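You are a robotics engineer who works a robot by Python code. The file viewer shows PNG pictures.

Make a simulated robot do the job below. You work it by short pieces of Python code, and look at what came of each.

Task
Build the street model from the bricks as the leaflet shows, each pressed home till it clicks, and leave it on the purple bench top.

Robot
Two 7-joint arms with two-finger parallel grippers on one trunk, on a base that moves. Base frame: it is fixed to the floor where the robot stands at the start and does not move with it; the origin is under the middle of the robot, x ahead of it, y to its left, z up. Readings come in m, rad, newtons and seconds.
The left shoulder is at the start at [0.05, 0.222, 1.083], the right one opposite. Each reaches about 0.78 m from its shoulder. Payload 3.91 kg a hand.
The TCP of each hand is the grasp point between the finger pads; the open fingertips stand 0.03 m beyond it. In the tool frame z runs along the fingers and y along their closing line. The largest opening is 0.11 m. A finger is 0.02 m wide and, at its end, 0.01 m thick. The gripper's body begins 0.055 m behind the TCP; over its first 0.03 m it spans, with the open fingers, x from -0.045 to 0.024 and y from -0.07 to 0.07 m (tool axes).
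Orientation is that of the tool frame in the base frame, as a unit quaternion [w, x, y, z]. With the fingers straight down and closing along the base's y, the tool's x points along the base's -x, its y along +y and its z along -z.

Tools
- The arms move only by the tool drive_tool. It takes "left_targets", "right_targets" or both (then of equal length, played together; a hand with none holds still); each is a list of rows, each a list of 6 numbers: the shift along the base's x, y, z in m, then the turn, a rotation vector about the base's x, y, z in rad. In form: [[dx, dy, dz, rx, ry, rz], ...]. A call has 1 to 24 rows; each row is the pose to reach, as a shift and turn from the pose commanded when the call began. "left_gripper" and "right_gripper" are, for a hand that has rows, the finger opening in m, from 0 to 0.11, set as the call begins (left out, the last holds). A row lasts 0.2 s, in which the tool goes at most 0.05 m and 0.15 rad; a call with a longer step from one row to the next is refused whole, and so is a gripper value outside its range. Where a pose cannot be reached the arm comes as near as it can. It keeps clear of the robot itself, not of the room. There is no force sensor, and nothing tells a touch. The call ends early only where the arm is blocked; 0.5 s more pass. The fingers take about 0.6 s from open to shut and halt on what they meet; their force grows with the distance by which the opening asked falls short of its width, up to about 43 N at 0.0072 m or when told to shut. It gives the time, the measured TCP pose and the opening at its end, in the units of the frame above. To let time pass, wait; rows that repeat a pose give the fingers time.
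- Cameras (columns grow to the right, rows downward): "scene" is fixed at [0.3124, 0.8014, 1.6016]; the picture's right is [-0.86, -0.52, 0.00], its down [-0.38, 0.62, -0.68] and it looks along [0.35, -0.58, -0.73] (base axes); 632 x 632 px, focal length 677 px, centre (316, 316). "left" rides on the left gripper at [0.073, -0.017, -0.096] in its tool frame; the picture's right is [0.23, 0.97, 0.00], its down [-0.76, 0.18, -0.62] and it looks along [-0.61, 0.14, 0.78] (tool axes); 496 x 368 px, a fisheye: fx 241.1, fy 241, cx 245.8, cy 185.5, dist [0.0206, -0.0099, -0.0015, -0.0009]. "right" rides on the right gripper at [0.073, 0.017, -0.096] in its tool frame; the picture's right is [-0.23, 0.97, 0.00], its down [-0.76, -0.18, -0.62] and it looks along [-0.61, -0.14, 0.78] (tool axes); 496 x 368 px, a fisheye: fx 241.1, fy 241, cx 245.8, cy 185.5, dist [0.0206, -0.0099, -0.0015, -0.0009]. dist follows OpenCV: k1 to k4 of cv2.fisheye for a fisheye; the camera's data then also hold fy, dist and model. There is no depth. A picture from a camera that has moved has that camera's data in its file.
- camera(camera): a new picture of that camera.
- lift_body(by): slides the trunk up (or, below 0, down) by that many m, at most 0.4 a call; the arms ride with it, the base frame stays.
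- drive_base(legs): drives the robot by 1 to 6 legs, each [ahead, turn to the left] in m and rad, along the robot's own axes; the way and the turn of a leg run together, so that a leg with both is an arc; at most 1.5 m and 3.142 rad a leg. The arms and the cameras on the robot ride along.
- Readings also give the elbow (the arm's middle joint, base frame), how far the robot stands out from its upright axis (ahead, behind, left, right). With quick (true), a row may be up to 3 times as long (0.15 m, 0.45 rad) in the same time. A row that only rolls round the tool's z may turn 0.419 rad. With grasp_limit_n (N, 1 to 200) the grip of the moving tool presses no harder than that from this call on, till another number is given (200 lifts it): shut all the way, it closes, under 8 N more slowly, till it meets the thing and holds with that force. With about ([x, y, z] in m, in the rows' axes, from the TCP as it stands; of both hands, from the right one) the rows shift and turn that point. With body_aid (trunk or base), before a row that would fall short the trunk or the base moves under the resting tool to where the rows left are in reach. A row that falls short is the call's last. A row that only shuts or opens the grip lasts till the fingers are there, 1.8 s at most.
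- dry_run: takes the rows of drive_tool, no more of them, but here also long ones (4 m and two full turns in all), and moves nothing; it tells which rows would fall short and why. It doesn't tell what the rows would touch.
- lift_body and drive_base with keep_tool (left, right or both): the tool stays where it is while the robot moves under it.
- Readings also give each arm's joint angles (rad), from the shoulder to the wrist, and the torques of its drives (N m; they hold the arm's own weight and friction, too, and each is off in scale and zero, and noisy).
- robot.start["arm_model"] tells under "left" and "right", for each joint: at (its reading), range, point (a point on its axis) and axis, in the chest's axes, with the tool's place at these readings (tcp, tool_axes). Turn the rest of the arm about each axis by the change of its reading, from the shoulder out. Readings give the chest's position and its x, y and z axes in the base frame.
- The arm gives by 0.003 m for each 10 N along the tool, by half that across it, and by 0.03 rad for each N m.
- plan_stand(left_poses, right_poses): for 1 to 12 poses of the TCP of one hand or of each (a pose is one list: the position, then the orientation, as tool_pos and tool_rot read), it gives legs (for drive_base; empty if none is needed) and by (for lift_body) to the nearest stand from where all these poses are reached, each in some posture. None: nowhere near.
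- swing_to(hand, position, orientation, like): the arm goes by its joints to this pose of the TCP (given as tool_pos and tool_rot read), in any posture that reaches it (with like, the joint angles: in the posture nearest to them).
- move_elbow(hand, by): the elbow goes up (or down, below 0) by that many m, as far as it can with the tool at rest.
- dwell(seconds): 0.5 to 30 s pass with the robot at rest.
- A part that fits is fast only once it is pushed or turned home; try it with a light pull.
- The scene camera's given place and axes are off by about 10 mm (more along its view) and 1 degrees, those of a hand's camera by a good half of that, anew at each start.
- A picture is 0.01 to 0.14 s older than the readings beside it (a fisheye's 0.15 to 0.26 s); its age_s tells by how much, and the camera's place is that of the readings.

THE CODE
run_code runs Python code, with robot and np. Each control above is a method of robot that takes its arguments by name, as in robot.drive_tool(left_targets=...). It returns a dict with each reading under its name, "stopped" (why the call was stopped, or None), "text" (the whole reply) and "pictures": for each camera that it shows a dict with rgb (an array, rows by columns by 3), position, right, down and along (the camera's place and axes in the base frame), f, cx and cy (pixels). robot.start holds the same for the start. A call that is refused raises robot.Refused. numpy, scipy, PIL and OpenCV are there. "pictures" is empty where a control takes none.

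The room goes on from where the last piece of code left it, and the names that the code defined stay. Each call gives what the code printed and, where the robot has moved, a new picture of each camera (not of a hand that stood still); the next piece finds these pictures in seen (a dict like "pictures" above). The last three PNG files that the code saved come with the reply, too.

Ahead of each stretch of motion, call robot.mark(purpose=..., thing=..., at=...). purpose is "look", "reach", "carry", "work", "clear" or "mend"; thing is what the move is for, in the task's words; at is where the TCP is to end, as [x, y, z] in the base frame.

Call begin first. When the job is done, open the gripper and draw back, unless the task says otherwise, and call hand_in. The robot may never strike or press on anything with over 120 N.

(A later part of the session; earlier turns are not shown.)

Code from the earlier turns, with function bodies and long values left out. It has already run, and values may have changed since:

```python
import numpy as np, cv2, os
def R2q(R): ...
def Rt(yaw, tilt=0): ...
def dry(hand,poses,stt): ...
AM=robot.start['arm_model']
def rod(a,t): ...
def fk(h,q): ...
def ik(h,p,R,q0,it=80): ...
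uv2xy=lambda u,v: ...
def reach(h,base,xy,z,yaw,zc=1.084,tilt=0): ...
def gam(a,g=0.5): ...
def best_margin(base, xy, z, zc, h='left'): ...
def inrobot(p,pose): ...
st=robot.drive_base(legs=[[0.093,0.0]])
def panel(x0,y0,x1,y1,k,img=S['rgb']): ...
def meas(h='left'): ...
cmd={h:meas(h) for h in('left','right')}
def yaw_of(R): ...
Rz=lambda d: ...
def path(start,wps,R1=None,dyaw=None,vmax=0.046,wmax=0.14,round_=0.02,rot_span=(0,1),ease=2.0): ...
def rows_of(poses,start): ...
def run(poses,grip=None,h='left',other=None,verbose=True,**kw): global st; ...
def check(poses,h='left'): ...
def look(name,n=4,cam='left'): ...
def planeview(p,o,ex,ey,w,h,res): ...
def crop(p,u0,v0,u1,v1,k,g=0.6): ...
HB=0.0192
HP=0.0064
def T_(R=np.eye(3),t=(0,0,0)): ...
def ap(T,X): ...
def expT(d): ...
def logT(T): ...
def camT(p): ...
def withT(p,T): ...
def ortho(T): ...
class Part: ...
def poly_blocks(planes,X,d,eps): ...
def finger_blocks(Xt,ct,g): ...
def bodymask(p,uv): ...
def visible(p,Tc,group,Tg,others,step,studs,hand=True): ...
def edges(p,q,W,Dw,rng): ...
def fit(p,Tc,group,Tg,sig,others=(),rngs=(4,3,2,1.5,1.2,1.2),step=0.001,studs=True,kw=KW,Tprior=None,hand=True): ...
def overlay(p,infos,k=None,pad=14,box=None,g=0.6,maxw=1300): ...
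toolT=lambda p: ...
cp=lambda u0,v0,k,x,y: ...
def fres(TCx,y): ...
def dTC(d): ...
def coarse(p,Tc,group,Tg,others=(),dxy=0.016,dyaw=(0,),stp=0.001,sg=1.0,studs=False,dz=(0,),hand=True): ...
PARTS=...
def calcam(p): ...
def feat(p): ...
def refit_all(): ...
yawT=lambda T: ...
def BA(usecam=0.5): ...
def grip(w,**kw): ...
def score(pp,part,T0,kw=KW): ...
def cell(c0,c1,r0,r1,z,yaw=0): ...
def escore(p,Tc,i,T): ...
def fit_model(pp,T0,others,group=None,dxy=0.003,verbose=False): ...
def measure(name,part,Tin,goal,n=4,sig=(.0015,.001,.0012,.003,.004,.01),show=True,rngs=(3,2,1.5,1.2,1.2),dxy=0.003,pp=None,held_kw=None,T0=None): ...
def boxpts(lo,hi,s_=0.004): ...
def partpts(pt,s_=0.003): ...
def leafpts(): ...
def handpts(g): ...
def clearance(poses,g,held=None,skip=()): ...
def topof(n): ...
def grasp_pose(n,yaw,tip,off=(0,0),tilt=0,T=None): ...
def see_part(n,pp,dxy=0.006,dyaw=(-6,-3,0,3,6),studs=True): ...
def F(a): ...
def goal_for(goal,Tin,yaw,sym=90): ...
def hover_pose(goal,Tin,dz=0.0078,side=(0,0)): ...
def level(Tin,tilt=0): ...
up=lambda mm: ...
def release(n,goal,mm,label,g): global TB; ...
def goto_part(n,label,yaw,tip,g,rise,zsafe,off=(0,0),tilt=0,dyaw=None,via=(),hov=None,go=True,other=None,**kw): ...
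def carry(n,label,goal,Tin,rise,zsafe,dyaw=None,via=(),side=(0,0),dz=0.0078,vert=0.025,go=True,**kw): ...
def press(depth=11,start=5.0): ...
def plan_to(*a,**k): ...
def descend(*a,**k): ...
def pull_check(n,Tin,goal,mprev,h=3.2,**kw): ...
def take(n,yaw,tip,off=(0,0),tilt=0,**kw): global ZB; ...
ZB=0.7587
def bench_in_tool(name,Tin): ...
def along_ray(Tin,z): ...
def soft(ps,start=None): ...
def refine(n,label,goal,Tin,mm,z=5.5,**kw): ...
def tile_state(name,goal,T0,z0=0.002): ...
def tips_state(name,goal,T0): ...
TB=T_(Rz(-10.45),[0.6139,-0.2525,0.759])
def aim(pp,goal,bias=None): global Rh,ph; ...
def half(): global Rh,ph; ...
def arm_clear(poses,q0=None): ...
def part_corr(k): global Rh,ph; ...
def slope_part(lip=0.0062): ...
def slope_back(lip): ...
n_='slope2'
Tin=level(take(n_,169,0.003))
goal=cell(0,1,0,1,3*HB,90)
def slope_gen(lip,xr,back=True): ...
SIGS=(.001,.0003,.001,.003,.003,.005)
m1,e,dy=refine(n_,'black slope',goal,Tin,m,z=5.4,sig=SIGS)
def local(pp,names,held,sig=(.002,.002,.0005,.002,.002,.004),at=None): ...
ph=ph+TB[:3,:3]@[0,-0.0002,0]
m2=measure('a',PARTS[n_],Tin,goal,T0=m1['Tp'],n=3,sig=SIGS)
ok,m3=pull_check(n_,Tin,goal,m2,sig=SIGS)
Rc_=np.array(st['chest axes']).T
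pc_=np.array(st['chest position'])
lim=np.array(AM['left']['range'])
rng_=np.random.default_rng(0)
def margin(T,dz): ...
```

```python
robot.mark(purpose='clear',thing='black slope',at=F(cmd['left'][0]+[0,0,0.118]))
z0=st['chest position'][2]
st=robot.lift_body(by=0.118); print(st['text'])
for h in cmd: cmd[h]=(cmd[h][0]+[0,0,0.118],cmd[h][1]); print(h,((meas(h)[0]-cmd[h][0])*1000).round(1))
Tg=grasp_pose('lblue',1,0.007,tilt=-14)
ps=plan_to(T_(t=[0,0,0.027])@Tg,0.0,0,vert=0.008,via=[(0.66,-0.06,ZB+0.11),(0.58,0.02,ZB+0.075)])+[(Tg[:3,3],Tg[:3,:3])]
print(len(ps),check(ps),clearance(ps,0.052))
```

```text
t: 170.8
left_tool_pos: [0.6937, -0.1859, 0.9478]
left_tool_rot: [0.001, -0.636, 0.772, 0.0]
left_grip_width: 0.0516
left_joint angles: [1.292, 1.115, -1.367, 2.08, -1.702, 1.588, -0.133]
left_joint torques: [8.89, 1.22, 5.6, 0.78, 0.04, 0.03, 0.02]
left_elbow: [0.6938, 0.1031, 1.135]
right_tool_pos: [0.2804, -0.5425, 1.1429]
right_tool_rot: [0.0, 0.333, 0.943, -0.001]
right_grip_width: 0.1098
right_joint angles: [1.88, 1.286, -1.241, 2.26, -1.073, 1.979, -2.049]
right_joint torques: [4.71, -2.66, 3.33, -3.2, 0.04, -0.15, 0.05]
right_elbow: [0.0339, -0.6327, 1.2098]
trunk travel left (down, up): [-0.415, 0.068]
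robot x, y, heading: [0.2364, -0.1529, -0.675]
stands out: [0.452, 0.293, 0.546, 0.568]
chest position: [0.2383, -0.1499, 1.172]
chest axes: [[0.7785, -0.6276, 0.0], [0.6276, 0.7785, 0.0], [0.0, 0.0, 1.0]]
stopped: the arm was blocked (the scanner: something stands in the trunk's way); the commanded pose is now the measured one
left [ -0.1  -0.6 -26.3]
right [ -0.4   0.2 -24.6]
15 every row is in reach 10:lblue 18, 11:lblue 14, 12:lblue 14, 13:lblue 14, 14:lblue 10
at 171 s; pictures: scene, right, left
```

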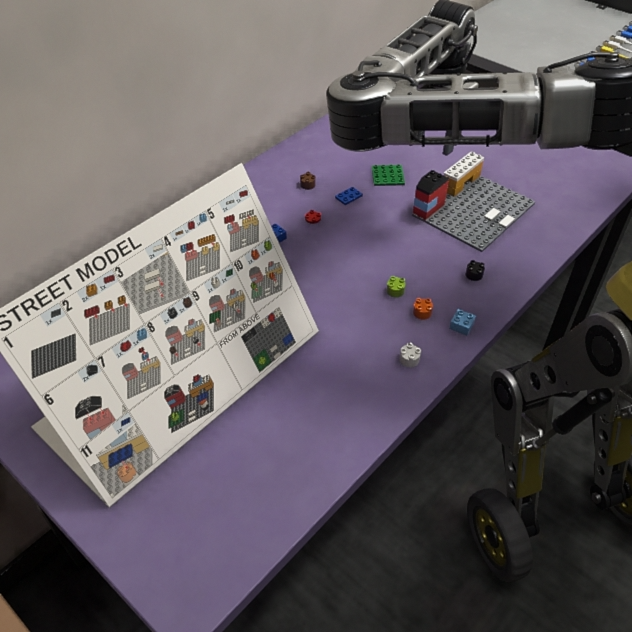

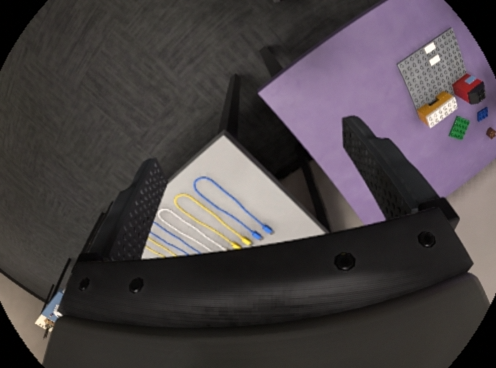

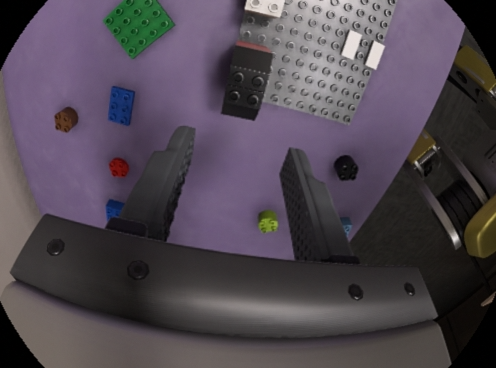

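```python
for h in cmd: cmd[h]=meas(h)
pc_=np.array(st['chest position'])
for n,yw,tl in [('lblue',1,-15),('lblue',1,-18),('lblue',1,-21),('black',5,-10),('black',5,-13),('orange',120,0),('whiteR',79,0)]:
    print(n,tl,margin(T_(t=[0,0,0.028])@grasp_pose(n,yw,0.007,tilt=tl),0))
for tl in (-15,-18,-20):
    Tg=grasp_pose('lblue',1,0.007,tilt=tl)
    ps=plan_to(T_(t=[0,0,0.027])@Tg,0.0,0,vert=0.006,via=[(0.67,-0.06,ZB+0.11),(0.59,0.02,ZB+0.072)])+[(Tg[:3,3],Tg[:3,:3])]
    print(tl,len(ps),check(ps),clearance(ps,0.052))
q_=look('over',3); Tp,ip=fit_model(q_,TB,[],dxy=0.004); print(logT(Tp).round(4),logT(TB).round(4))
```

```text
lblue -15 (np.float64(0.05), array([ 1.39,  1.95, -2.32,  2.46, -2.03,  1.05, -1.88]))
lblue -18 (np.float64(0.09), array([ 1.11,  1.86, -2.08,  2.42, -1.92,  0.95, -1.88]))
lblue -21 (np.float64(0.13), array([ 0.73,  1.81, -1.73,  2.39, -1.81,  0.87, -1.91]))
black -10 (np.float64(0.08), array([ 1.4 ,  1.35, -2.19,  2.43, -2.06,  1.05, -1.2 ]))
black -13 (np.float64(0.12), array([ 1.08,  1.39, -1.83,  2.4 , -1.98,  1.1 , -1.32]))
orange 0 (np.float64(0.07), array([ 1.12,  1.92, -2.05,  2.44, -2.26,  0.91,  0.44]))
whiteR 0 (np.float64(0.18), array([ 1.  ,  2.23, -2.13,  2.33, -2.15,  0.62, -0.8 ]))
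-15 15 every row is in reach 8:orange 18, 9:orange 17, 10:lblue 16, 11:lblue 14, 12:lblue 14, 13:lblue 14, 14:lblue 10
-18 15 every row is in reach 8:orange 18, 9:orange 17, 10:lblue 16, 11:lblue 13, 12:lblue 13, 13:lblue 13, 14:lblue 10
-20 15 every row is in reach 8:orange 18, 9:orange 17, 10:lblue 16, 11:lblue 13, 12:lblue 13, 13:lblue 13, 14:lblue 10
[ 6.157e-01 -2.528e-01  7.582e-01 -4.000e-04  1.500e-03 -1.886e-01] [ 0.6163 -0.2514  0.759   0.      0.     -0.1847]
at 171 s; pictures: scene
```

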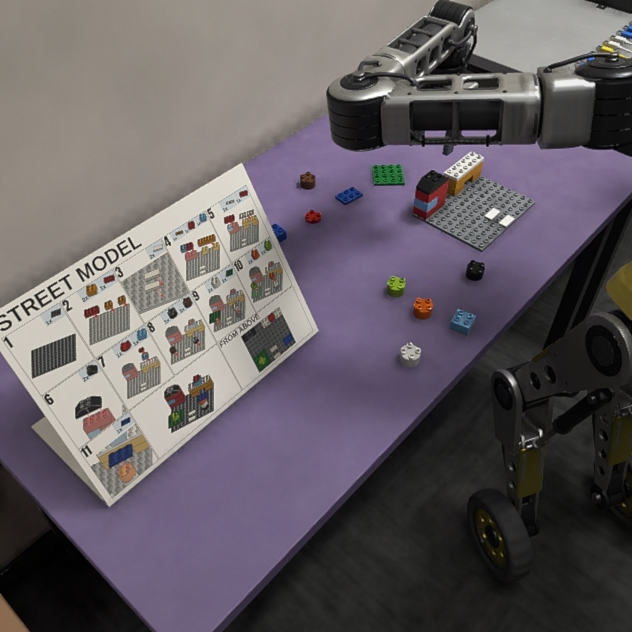

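```python
import inspect
pp=goto_part('lblue','light blue 2x2 brick',1,0.007,0.052,0.0,0,tilt=-18,via=[(0.67,-0.06,ZB+0.11),(0.59,0.02,ZB+0.072)])
```

```text
14 every row is in reach | 8:orange 18, 9:orange 19, 10:lblue 20, 11:lblue 14, 12:lblue 14, 13:lblue 14, 14:lblue 10
t 173.7 n 14 pos [0.5239 0.0448 0.8216] err mm [-0.4  0.1 -0.3] rot mrad [ 3.1  5.3 -2. ] grip 0.0516 q [ 0.79  1.82 -1.81  2.41 -1.91  0.86 -1.84] elbow [0.5694, 0.2442, 1.2133]
lblue [0.5141 0.0448 0.7579] yaw 1.9 rms 0.36 moved mm [-0.9  0.4  0.5]
at 174 s; pictures: scene, left, a.png
```

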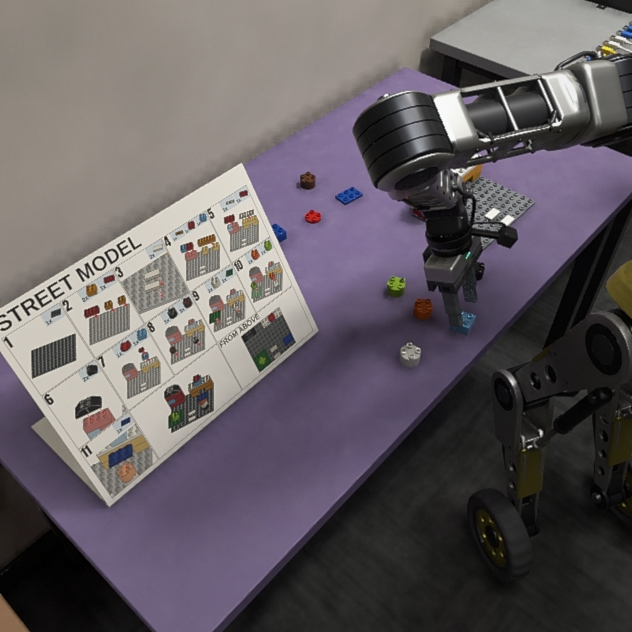

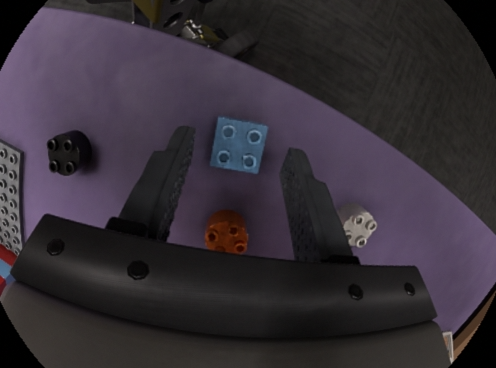

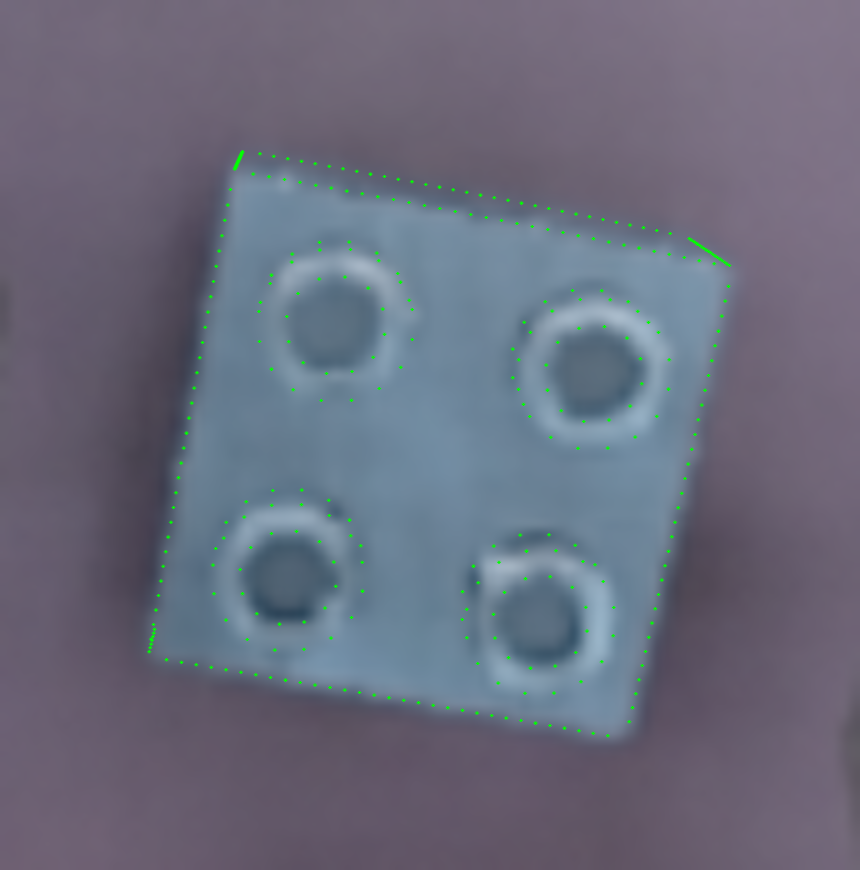

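```python
n_='lblue'; label='light blue 2x2 brick'
Tin=level(take(n_,1,0.007,tilt=-18),-18)
goal=goal_for(cell(8,9,0,1,2*HB+HP),Tin,79,90)
Th=hover_pose(goal,Tin,0.0078); print(Th[:3,3].round(4),yaw_of(Th[:3,:3]), st['left_grip_width'])
carry(n_,label,goal,Tin,0.03,0,via=[(0.55,0.02,ZB+0.07),(0.62,-0.12,ZB+0.115),(0.665,-0.26,ZB+0.145)],go=False)
```

```text
t 174.8 n 5 pos [0.5244 0.0458 0.7944] err mm [0.7 0.8 0.7] rot mrad [-0.9  0.4  4.2] grip 0.0516 q [ 0.76  1.74 -1.86  2.34 -1.99  0.78 -1.78] elbow [0.5823, 0.2379, 1.1924]
t 175.8 n 1 pos [0.5244 0.0458 0.7945] err mm [0.7 0.8 0.8] rot mrad [-0.9  0.4  4.2] grip 0.0305 q [ 0.76  1.74 -1.86  2.34 -1.99  0.78 -1.78] elbow [0.5823, 0.2379, 1.1924]
open: in tool [-1.5 -0.4 36.7] ideal [-2.2  0.  36.7] z 0.759 rms 0.34
shut: in tool [-1.7 -0.1 36.6] d [ 0.2 -0.1  0.1 -1.6  0.4 -4.5] rms 0.38
[ 0.672  -0.3007  0.8533] 79.67562344197744 0.0305
16 every row is in reach yaw 80 | 7:on:slope2 18, 8:on:slope1 13, 9:on:slope1 16, 11:on:white26 19, 12:on:white26 6, 13:on:white26 4, 14:on:white26 4, 15:on:white26 3
at 176 s; pictures: scene, left, grasp.png
```

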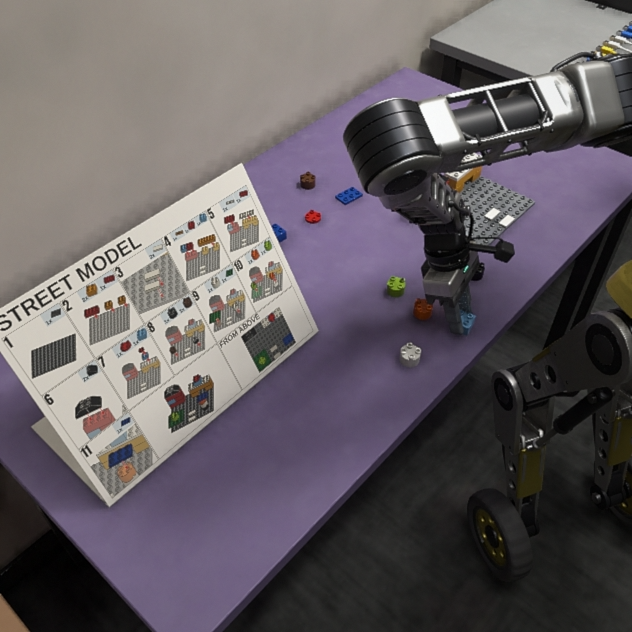

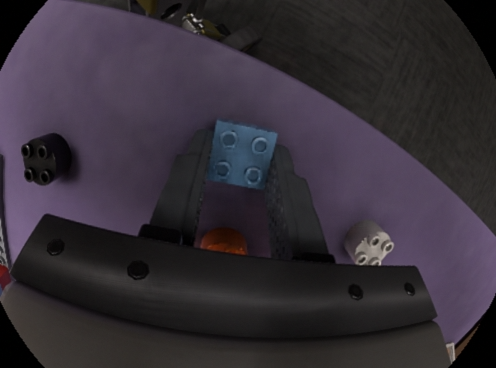

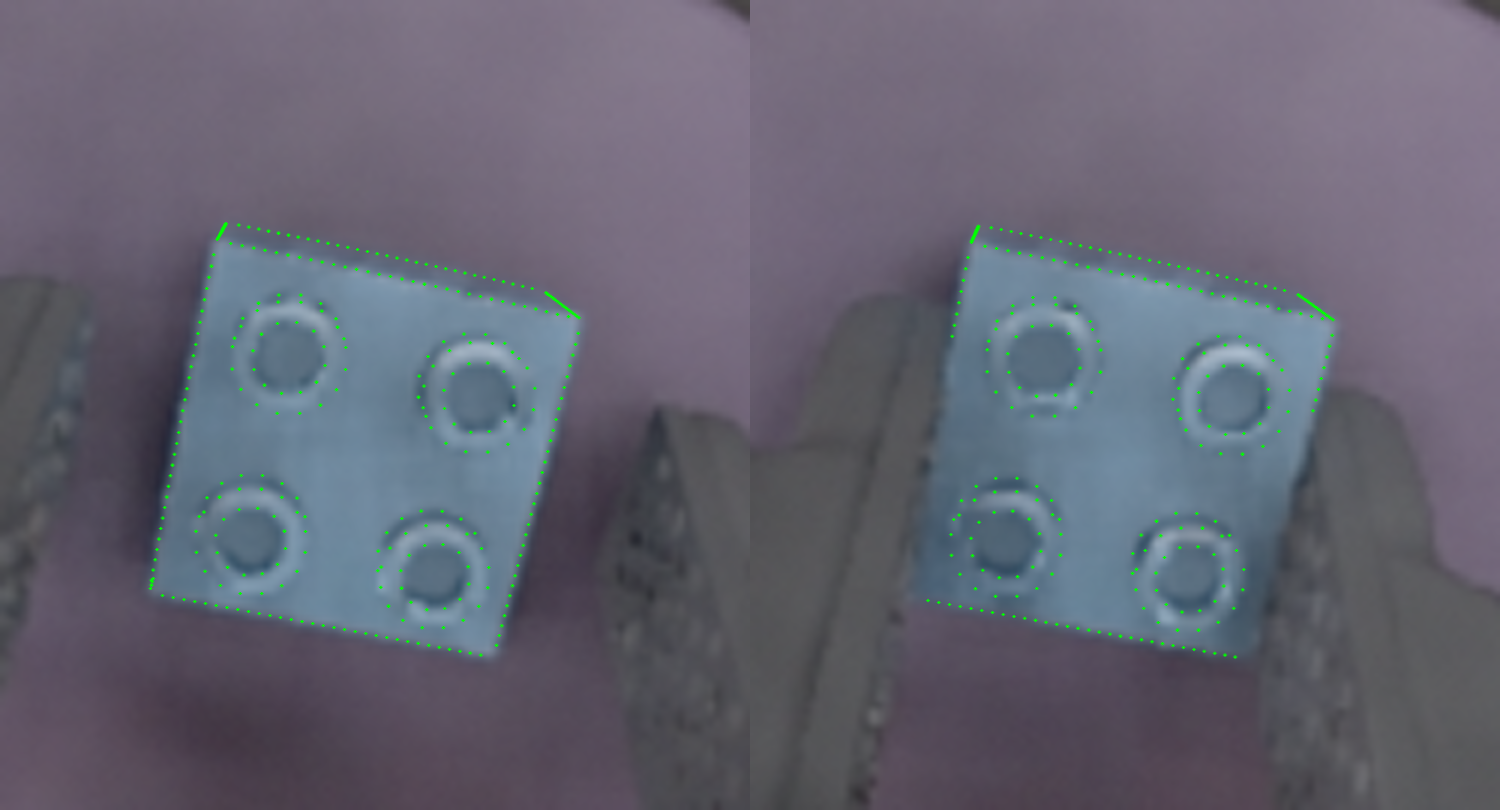

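```python
via=[(0.535,0.02,ZB+0.075),(0.595,-0.15,ZB+0.12),(0.645,-0.275,ZB+0.135)]
m=carry(n_,label,goal,Tin,0.03,0,via=via,go=False)
ps=plan_to(hover_pose(goal,Tin,0.0078),0.03,0,vert=0.025,via=via)
cl=clearance(ps,st['left_grip_width'],(PARTS[n_],Tin))
if 'slope' not in cl and 'black' not in cl:
    m=carry(n_,label,goal,Tin,0.03,0,via=via)
```

```text
16 every row is in reach yaw 80 | 11:on:white26 19, 12:on:white26 6, 13:on:white26 4, 14:on:white26 4, 15:on:white26 3
16 every row is in reach yaw 80 | 11:on:white26 19, 12:on:white26 6, 13:on:white26 4, 14:on:white26 4, 15:on:white26 3
t 179.1 n 16 pos [ 0.672  -0.3     0.8541] err mm [-0.   0.7  0.8] rot mrad [-0.5  5.4  5.8] grip 0.0305 q [ 1.09  0.87 -1.44  1.86 -1.9   1.12 -0.08] elbow [0.6962, 0.0414, 1.0809]
held: d [ 0.   0.2 -0.1 -0.3 -0.4  0.5] rms 0.38 | plate [ 0.6145 -0.2539  0.7593] [ -0.04   0.02 -10.25] rms 0.40 
  brick rel goal mm/mrad [ 3.1 -0.5  8.2  4.5  0.4  0.5]
  off (plate axes) mm [0.39 2.9  8.23] yaw corr -0.03
at 179 s; pictures: scene, left, a.png
```

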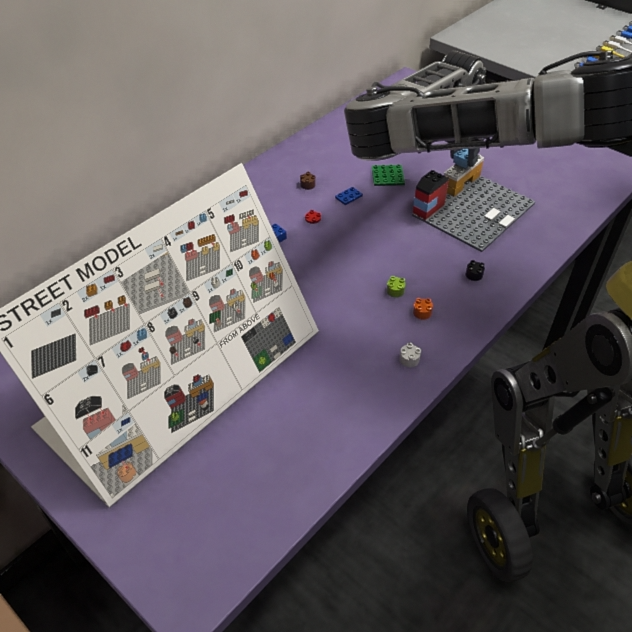

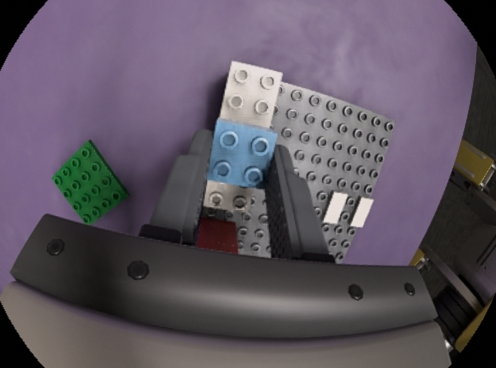

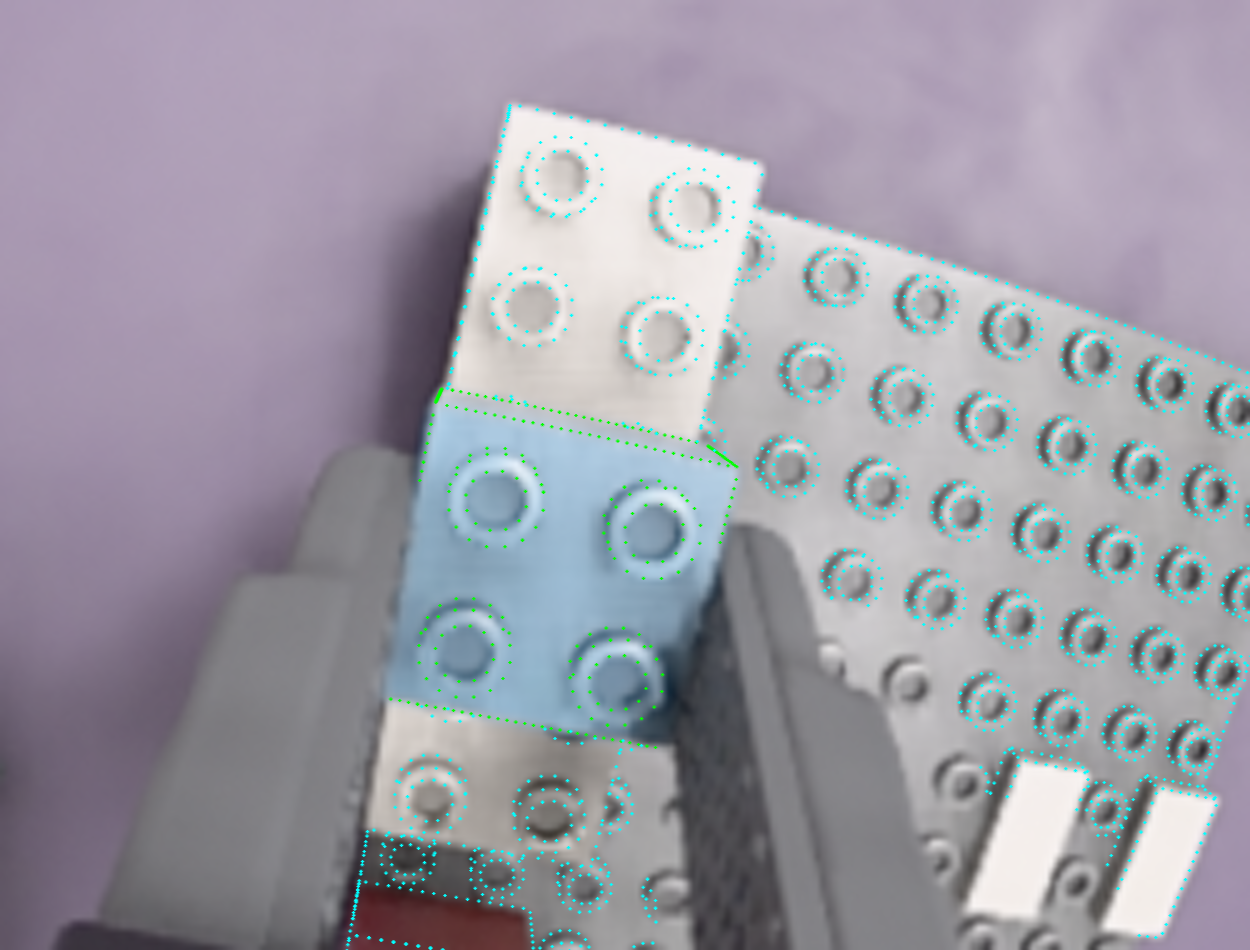

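```python
q=local(m,['white26'],PARTS[n_],at=goal); aim(q,goal)
aim(m,goal)
m1,e,dy=refine(n_,label,goal,Tin,m,z=5.5)
q=local(m1,['white26'],PARTS[n_],at=goal); aim(q,goal)
aim(m1,goal)
```

```text
  local shift mm/mrad [ 0.02  0.01  0.06  0.12 -0.42 -0.76] rms 0.35
  off (plate axes) mm [0.37 2.89 8.17] yaw corr -0.07
  off (plate axes) mm [0.39 2.9  8.23] yaw corr -0.03
t 179.8 n 3 pos [ 0.6713 -0.3033  0.8511] err mm [0.2 0.2 0.5] rot mrad [-0.3  5.2  5. ] grip 0.0305 q [ 1.09  0.86 -1.44  1.85 -1.91  1.12 -0.07] elbow [0.6973, 0.0402, 1.0787]
held: d [-0.   0.2  0.1 -0.  -0.2  1.2] rms 0.38 | plate [ 0.6153 -0.2537  0.759 ] [ 1.000e-02 -1.000e-02 -1.082e+01] rms 0.38 
  brick rel goal mm/mrad [-0.1 -0.2  5.7  5.2  1.1  9.9]
  off (plate axes) mm [ 0.05 -0.25  5.72] yaw corr -0.57
  local shift mm/mrad [-0.01 -0.01  0.05  0.5  -0.29  0.94] rms 0.34
  off (plate axes) mm [ 0.07 -0.23  5.67] yaw corr -0.51
  off (plate axes) mm [ 0.05 -0.25  5.72] yaw corr -0.57
at 180 s; pictures: scene, a.png
```

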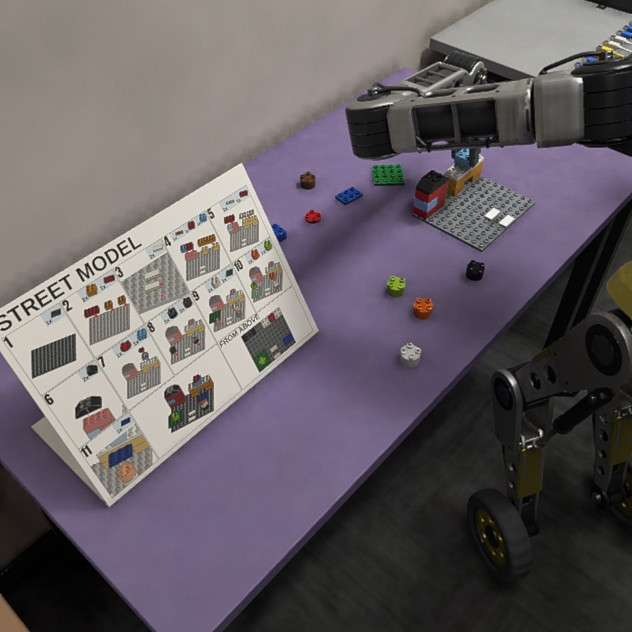

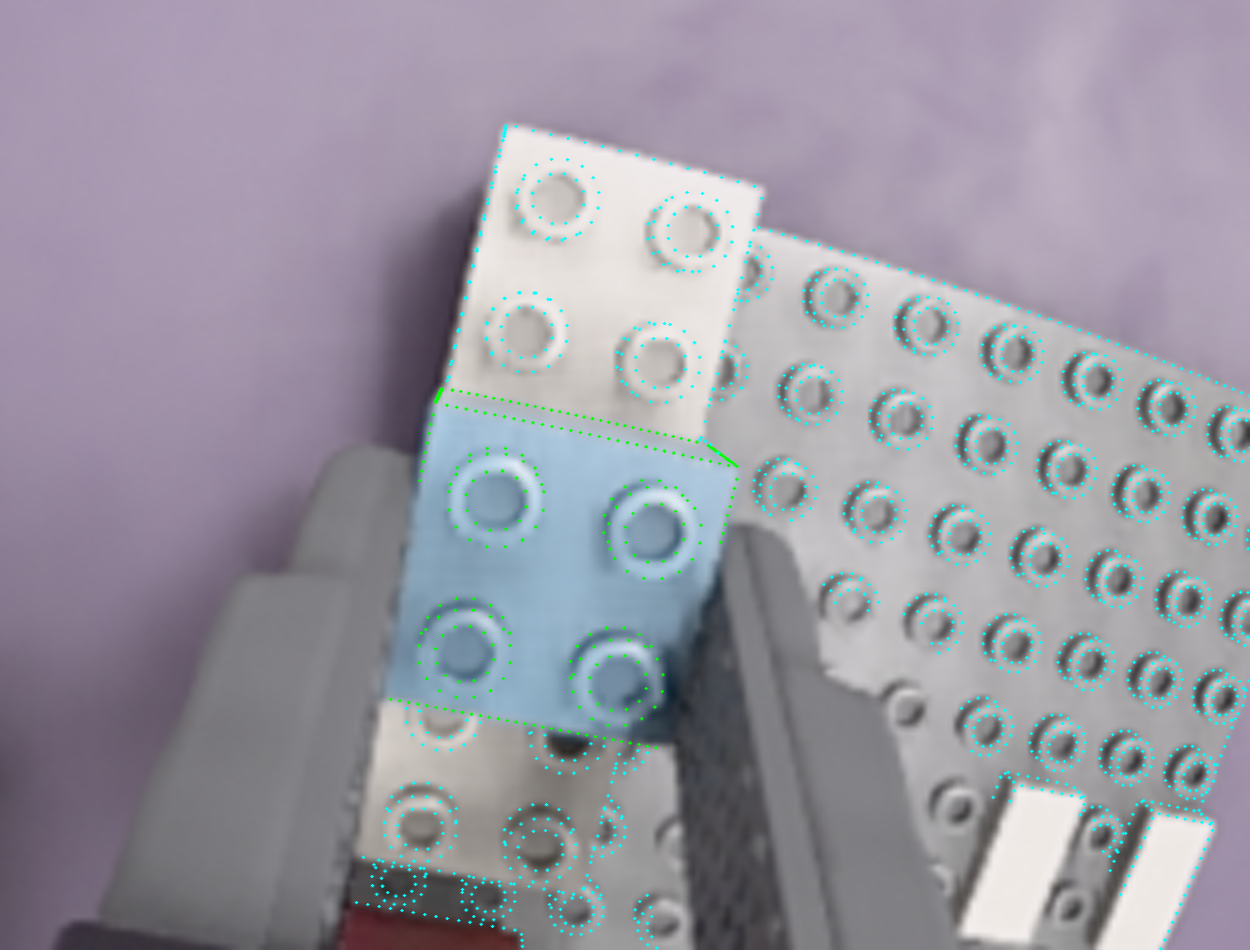

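```python
part_corr(0.6); press(11)
m2=measure('a',PARTS[n_],Tin,goal,T0=m1['Tp'],n=3)
```

```text
t 181.5 n 8 pos [ 0.6714 -0.3028  0.8449] err mm [ 0.2  0.6 11. ] rot mrad [-6.9 -1.1  3.4] grip 0.0305 q [ 1.08  0.85 -1.44  1.84 -1.92  1.1  -0.09] elbow [0.694, 0.0389, 1.0775]
  torques [4.67, 0.46, 0.12, -0.89, -0.66, -0.3, -0.01]
held: d [-0.1  0.1  0.3 -0.7 -1.1  0.6] rms 0.39 | plate [ 0.6156 -0.2535  0.7587] [  0.13  -0.   -10.73] rms 0.38 
  brick rel goal mm/mrad [ 0.1 -0.   0.1 -3.1  7.7  0. ]
at 182 s; pictures: scene, left, a.png
```

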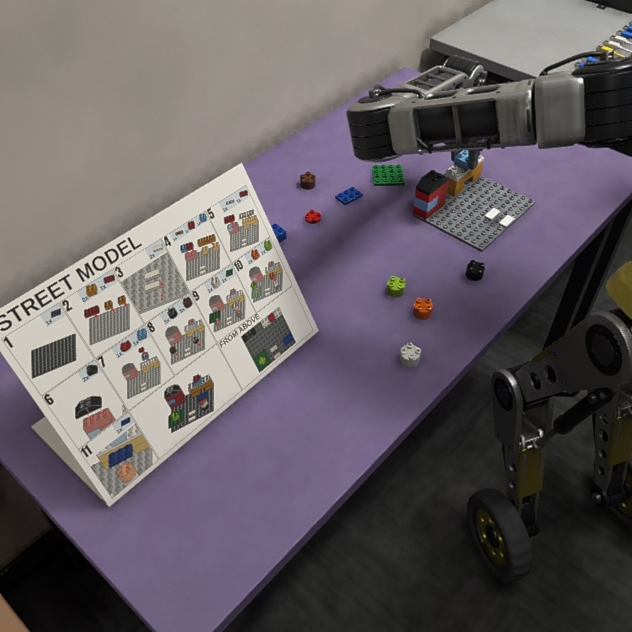

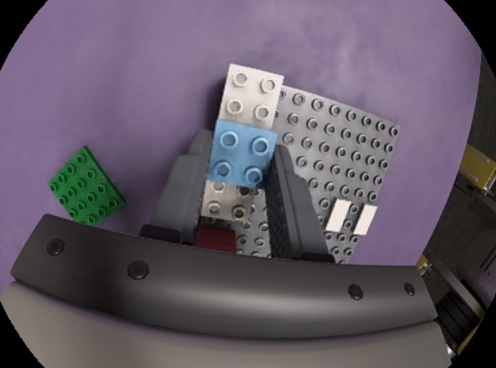

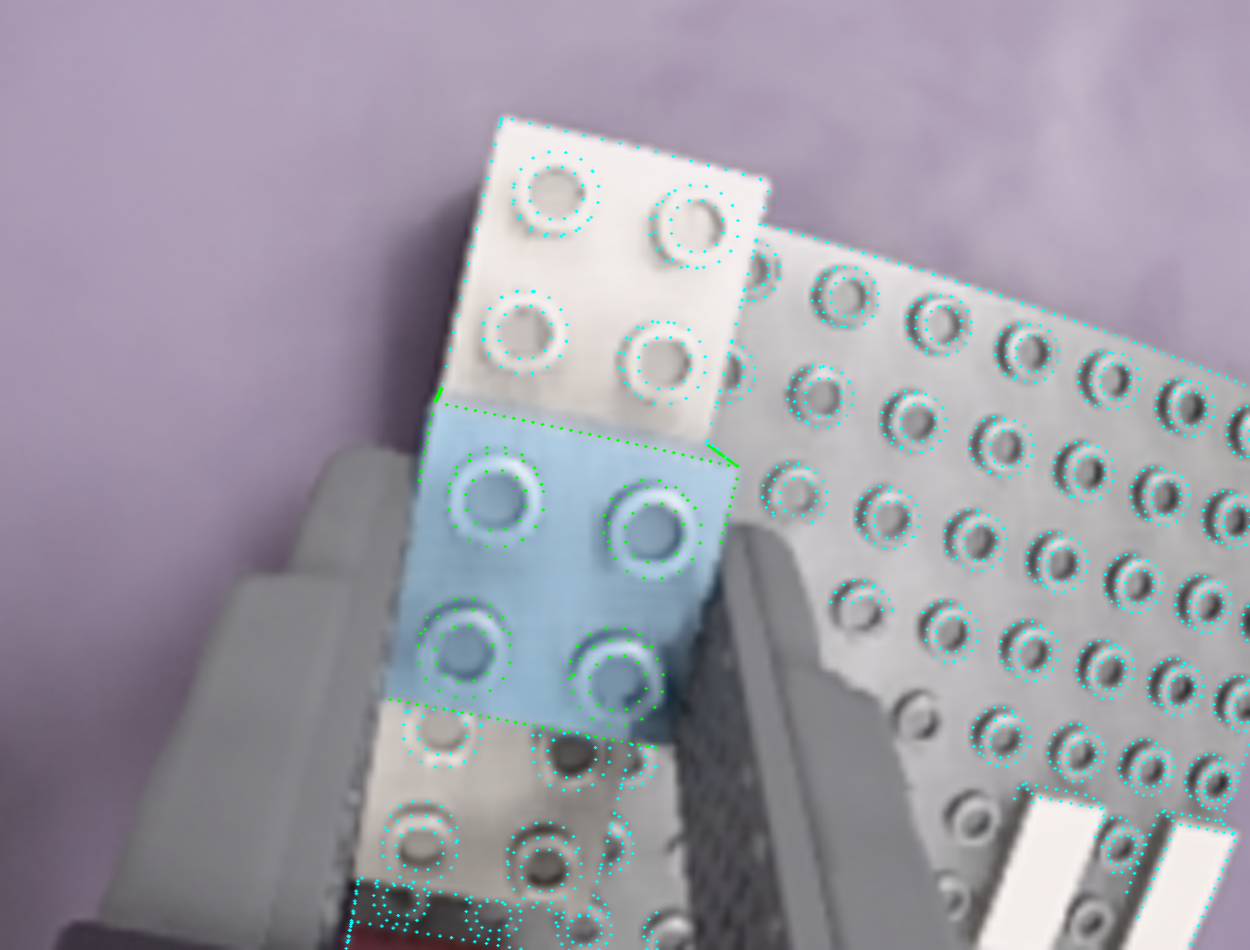

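```python
ok,m3=pull_check(n_,Tin,goal,m2)
if ok:
    release(n_,goal,m3,label,0.052)
    print(PARTS['redR'].__dict__ if hasattr(PARTS['redR'],'__dict__') and False else (PARTS['redR'].kind,PARTS['redR'].a,PARTS['redR'].h,PARTS['redR'].studs))
    goto_part('redR','red round plate',88,0.001,0.052,0.04,ZB+0.135,hov=0.018,go=False)
    goto_part('redR','red round plate',88,0.001,0.052,0.035,0,hov=0.018,via=[(0.74,-0.26,ZB+0.13),(0.85,-0.1,ZB+0.075)],go=False)
```

```text
t 182.5 n 4 pos [ 0.6711 -0.3039  0.848 ] err mm [-0.1 -0.5 -0.1] rot mrad [-0.6  3.7  1.1] grip 0.0305 q [ 1.08  0.85 -1.44  1.85 -1.92  1.11 -0.09] elbow [0.6911, 0.0351, 1.0751]
held: d [-0.1  0.1  0.3 -1.1 -0.6 -0.3] rms 0.41 | plate [ 0.6153 -0.2547  0.7615] [ -0.23  -0.09 -10.82] rms 0.38 
  brick rel goal mm/mrad [ 0.1 -0.  -0.   3.9 -3.3 -1.5]
  gap change in the pull -0.13 mm, hand rose 3.1
t 183.1 n 1 pos [ 0.672  -0.3042  0.8457] err mm [ 0.8 -0.8  0.6] rot mrad [3.7 4.7 0.9] grip 0.0305 q [ 1.08  0.85 -1.44  1.84 -1.92  1.11 -0.09] elbow [0.6933, 0.0381, 1.0783]
t 183.7 n 1 pos [ 0.6719 -0.3041  0.8458] err mm [ 0.7 -0.7  0.7] rot mrad [3.7 4.7 0.9] grip 0.0515 q [ 1.08  0.85 -1.44  1.84 -1.92  1.11 -0.09] elbow [0.6933, 0.0381, 1.0783]
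('round', 0.0158, 0.0064, array([[-0.008, -0.008],
       [-0.008,  0.008],
       [ 0.008, -0.008],
       [ 0.008,  0.008]]))
14 every row is in reach | 0:on:lblue 10, 1:on:lblue 16, 2:on:slope1 18, 3:on:slope1 16, 10:redR 16, 11:redR 14, 12:redR 14, 13:redR 14, 14:redR 10
13 every row is in reach | 0:on:lblue 10, 1:on:lblue 12, 2:on:slope1 19, 3:on:slope1 14, 9:redR 15, 10:redR 14, 11:redR 14, 12:redR 14, 13:redR 10
at 184 s; pictures: scene, left
```

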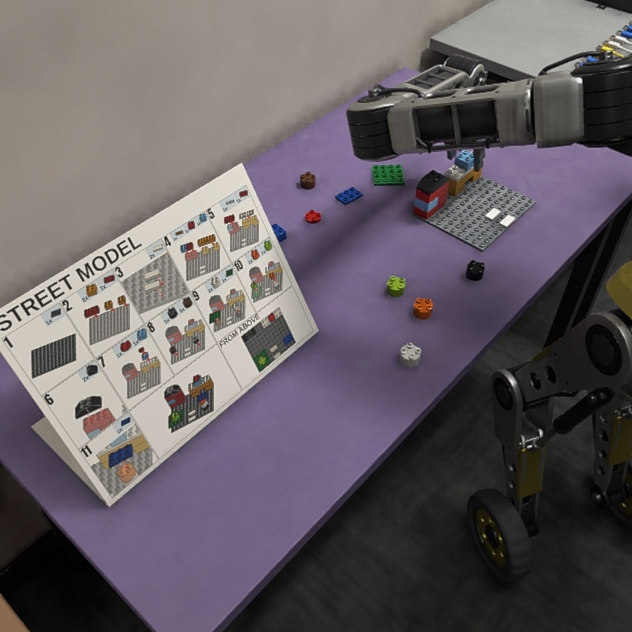

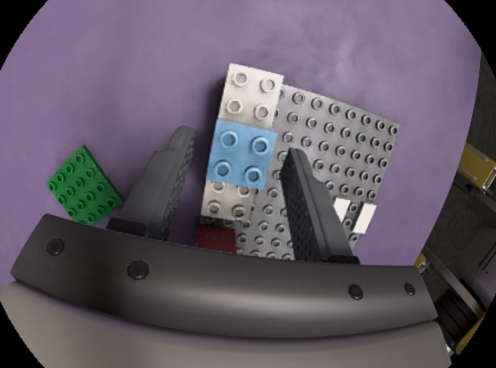

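```python
via=[(0.735,-0.285,ZB+0.145),(0.855,-0.095,ZB+0.08)]
goto_part('redR','red round plate',88,0.001,0.052,0.05,0,hov=0.018,via=via,go=False)
pp=goto_part('redR','red round plate',88,0.001,0.052,0.05,0,hov=0.018,via=via)
```

```text
14 every row is in reach | 0:on:lblue 10, 1:on:lblue 17, 10:redR 15, 11:redR 14, 12:redR 14, 13:redR 14, 14:redR 10
14 every row is in reach | 0:on:lblue 10, 1:on:lblue 17, 10:redR 15, 11:redR 14, 12:redR 14, 13:redR 14, 14:redR 10
t 186.6 n 14 pos [ 0.8767 -0.0663  0.8086] err mm [1.7 0.4 0.9] rot mrad [2.9 2.8 4.3] grip 0.0515 q [ 1.08  1.13 -1.46  1.26 -1.67  1.19 -0.78] elbow [0.679, 0.1147, 1.109]
redR [ 0.8744 -0.065   0.7581] yaw -2.8 rms 0.36 moved mm [-0.6  1.7  0.7]
at 187 s; pictures: scene, left, a.png
```

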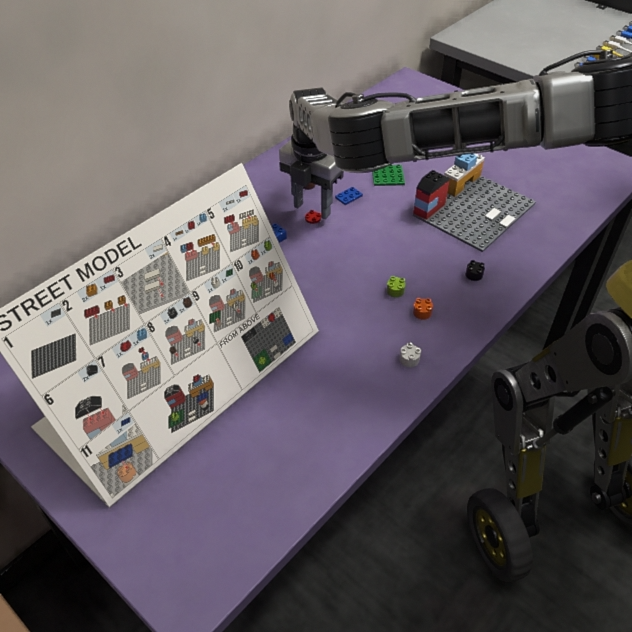

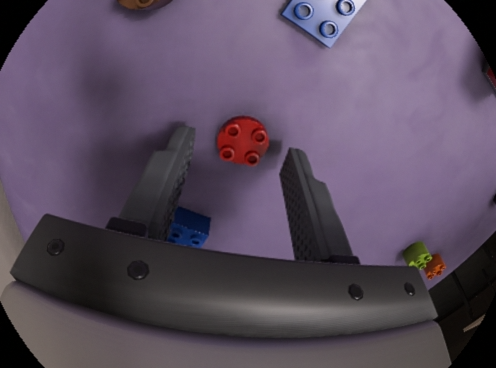

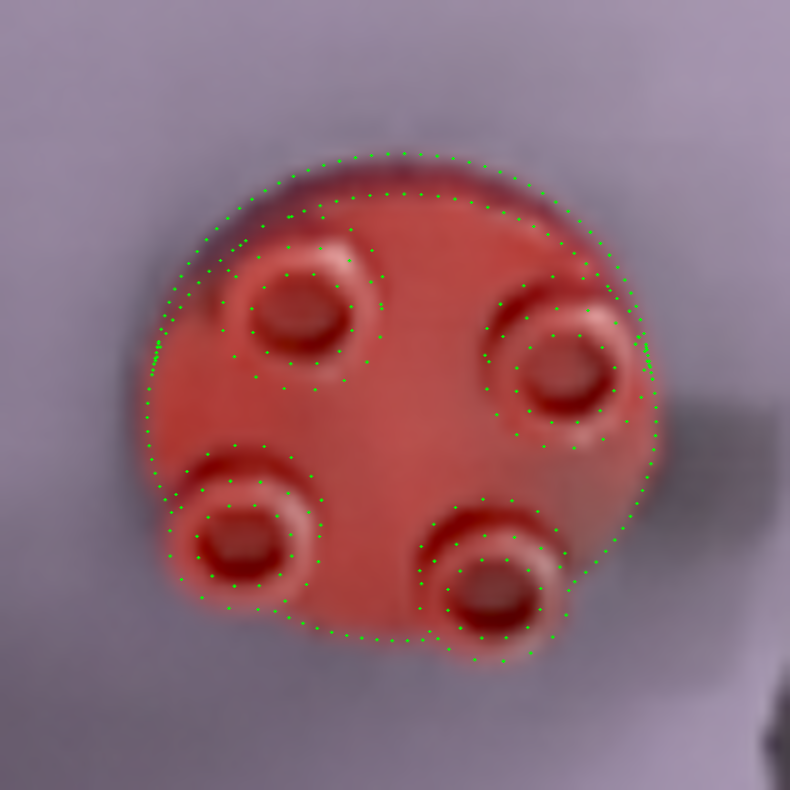

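```python
n_='redR'; label='red round plate'
Tin=level(take(n_,88,0.001),0)
goal=goal_for(cell(8,9,0,1,3*HB+HP),Tin,79,90)
print(Tin.round(4), st['left_grip_width'])
via=[(0.85,-0.1,ZB+0.085),(0.745,-0.27,ZB+0.14)]
carry(n_,label,goal,Tin,0.025,0,via=via,go=False)
```

```text
t 187.5 n 4 pos [ 0.8739 -0.0651  0.7906] err mm [1.2 0.4 2.4] rot mrad [-2.7  2.9  3.5] grip 0.0514 q [ 1.04  1.11 -1.46  1.24 -1.67  1.14 -0.81] elbow [0.6781, 0.1093, 1.1006]
t 188.5 n 1 pos [ 0.874  -0.0652  0.7905] err mm [1.3 0.3 2.3] rot mrad [-2.7  2.9  3.5] grip 0.0305 q [ 1.04  1.11 -1.46  1.24 -1.67  1.14 -0.81] elbow [0.6781, 0.1093, 1.1006]
open: in tool [ 0.4 -0.6 31.9] ideal [-0.  0. 31.] z 0.7587 rms 0.36
shut: in tool [-0.1  0.2 32.2] d [-0.2  0.5 -0.3  2.4 -1.1 -4.9] rms 0.44
[[ 1.40e-03 -1.00e+00  0.00e+00 -1.00e-04]
 [-1.00e+00 -1.40e-03  0.00e+00  2.00e-04]
 [ 0.00e+00  0.00e+00 -1.00e+00  3.22e-02]
 [ 0.00e+00  0.00e+00  0.00e+00  1.00e+00]] 0.0305
13 every row is in reach yaw 79 | 9:on:lblue 6, 10:on:lblue 4, 11:on:lblue 3, 12:on:lblue 3
at 189 s; pictures: scene, left, grasp.png
```

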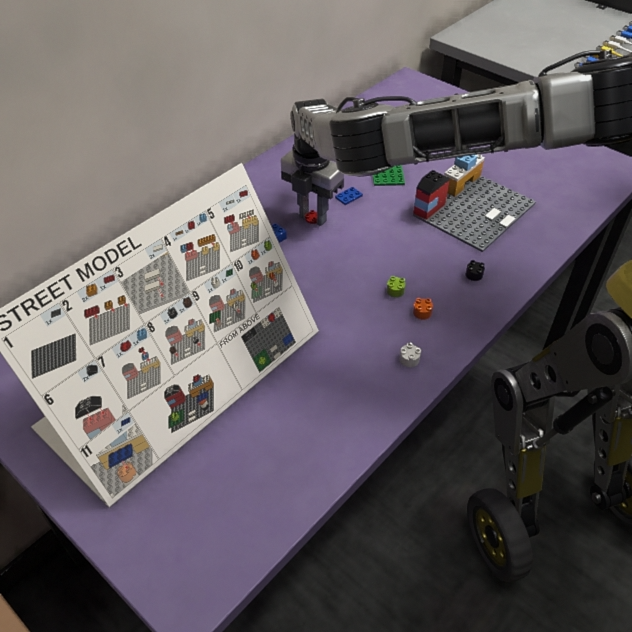

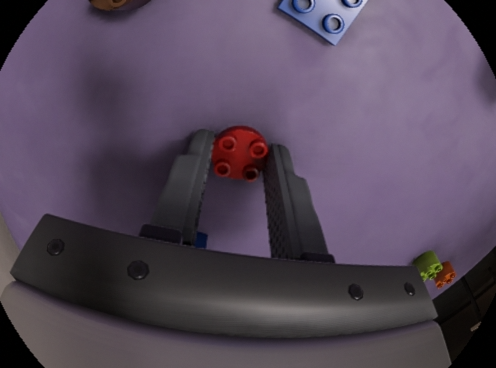

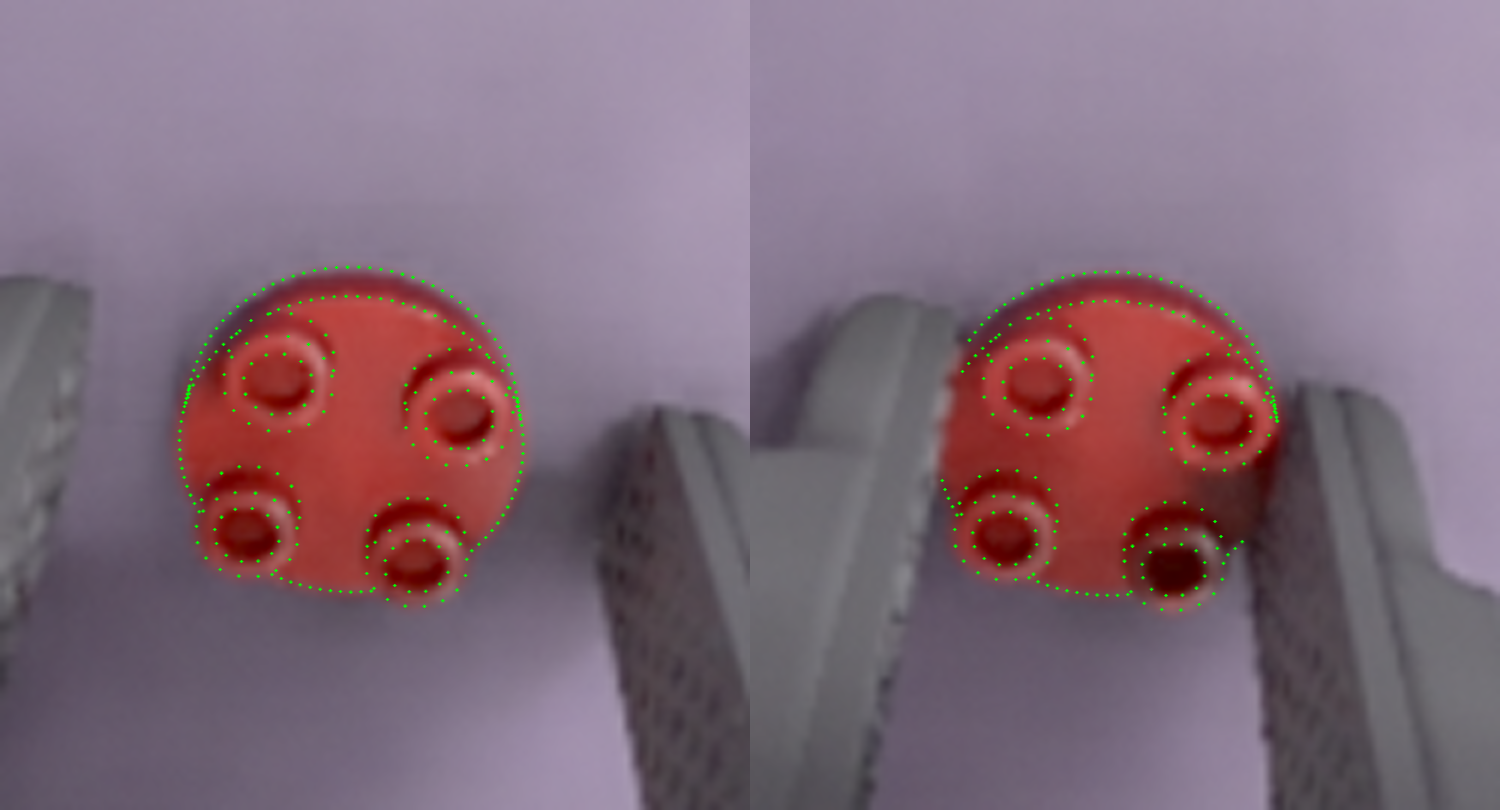

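```python
m=carry(n_,label,goal,Tin,0.025,0,via=via,sig=(.0015,.001,.0012,.01,.02,.03))
q=local(m,['white26','lblue'],PARTS[n_],at=goal); aim(q,goal); aim(m,goal)
```

```text
13 every row is in reach yaw 79 | 9:on:lblue 6, 10:on:lblue 4, 11:on:lblue 3, 12:on:lblue 3
t 191.2 n 13 pos [ 0.6685 -0.3147  0.8694] err mm [-0.8 -0.7  0. ] rot mrad [ 0.  -0.   3.2] grip 0.0296 q [ 1.24  0.65 -1.5   1.72 -1.85  1.48  0.  ] elbow [0.7039, -0.0268, 1.0903]
held: d [ 0.  -0.3  0.4 10.1 -7.7 -0.1] rms 0.49 | plate [ 0.6146 -0.2538  0.758 ] [ -0.13   0.09 -10.66] rms 0.44 
  brick rel goal mm/mrad [-0.1 -2.3  9.2 12.3 -9.1  0.3]
  off (plate axes) mm [-0.2  -2.45  9.17] yaw corr -0.02
  local shift mm/mrad [ 0.02 -0.14  0.1  -0.21 -0.17 -1.37] rms 0.47
  off (plate axes) mm [-0.22 -2.31  9.07] yaw corr -0.10
  off (plate axes) mm [-0.2  -2.45  9.17] yaw corr -0.02
at 191 s; pictures: scene, left, a.png
```

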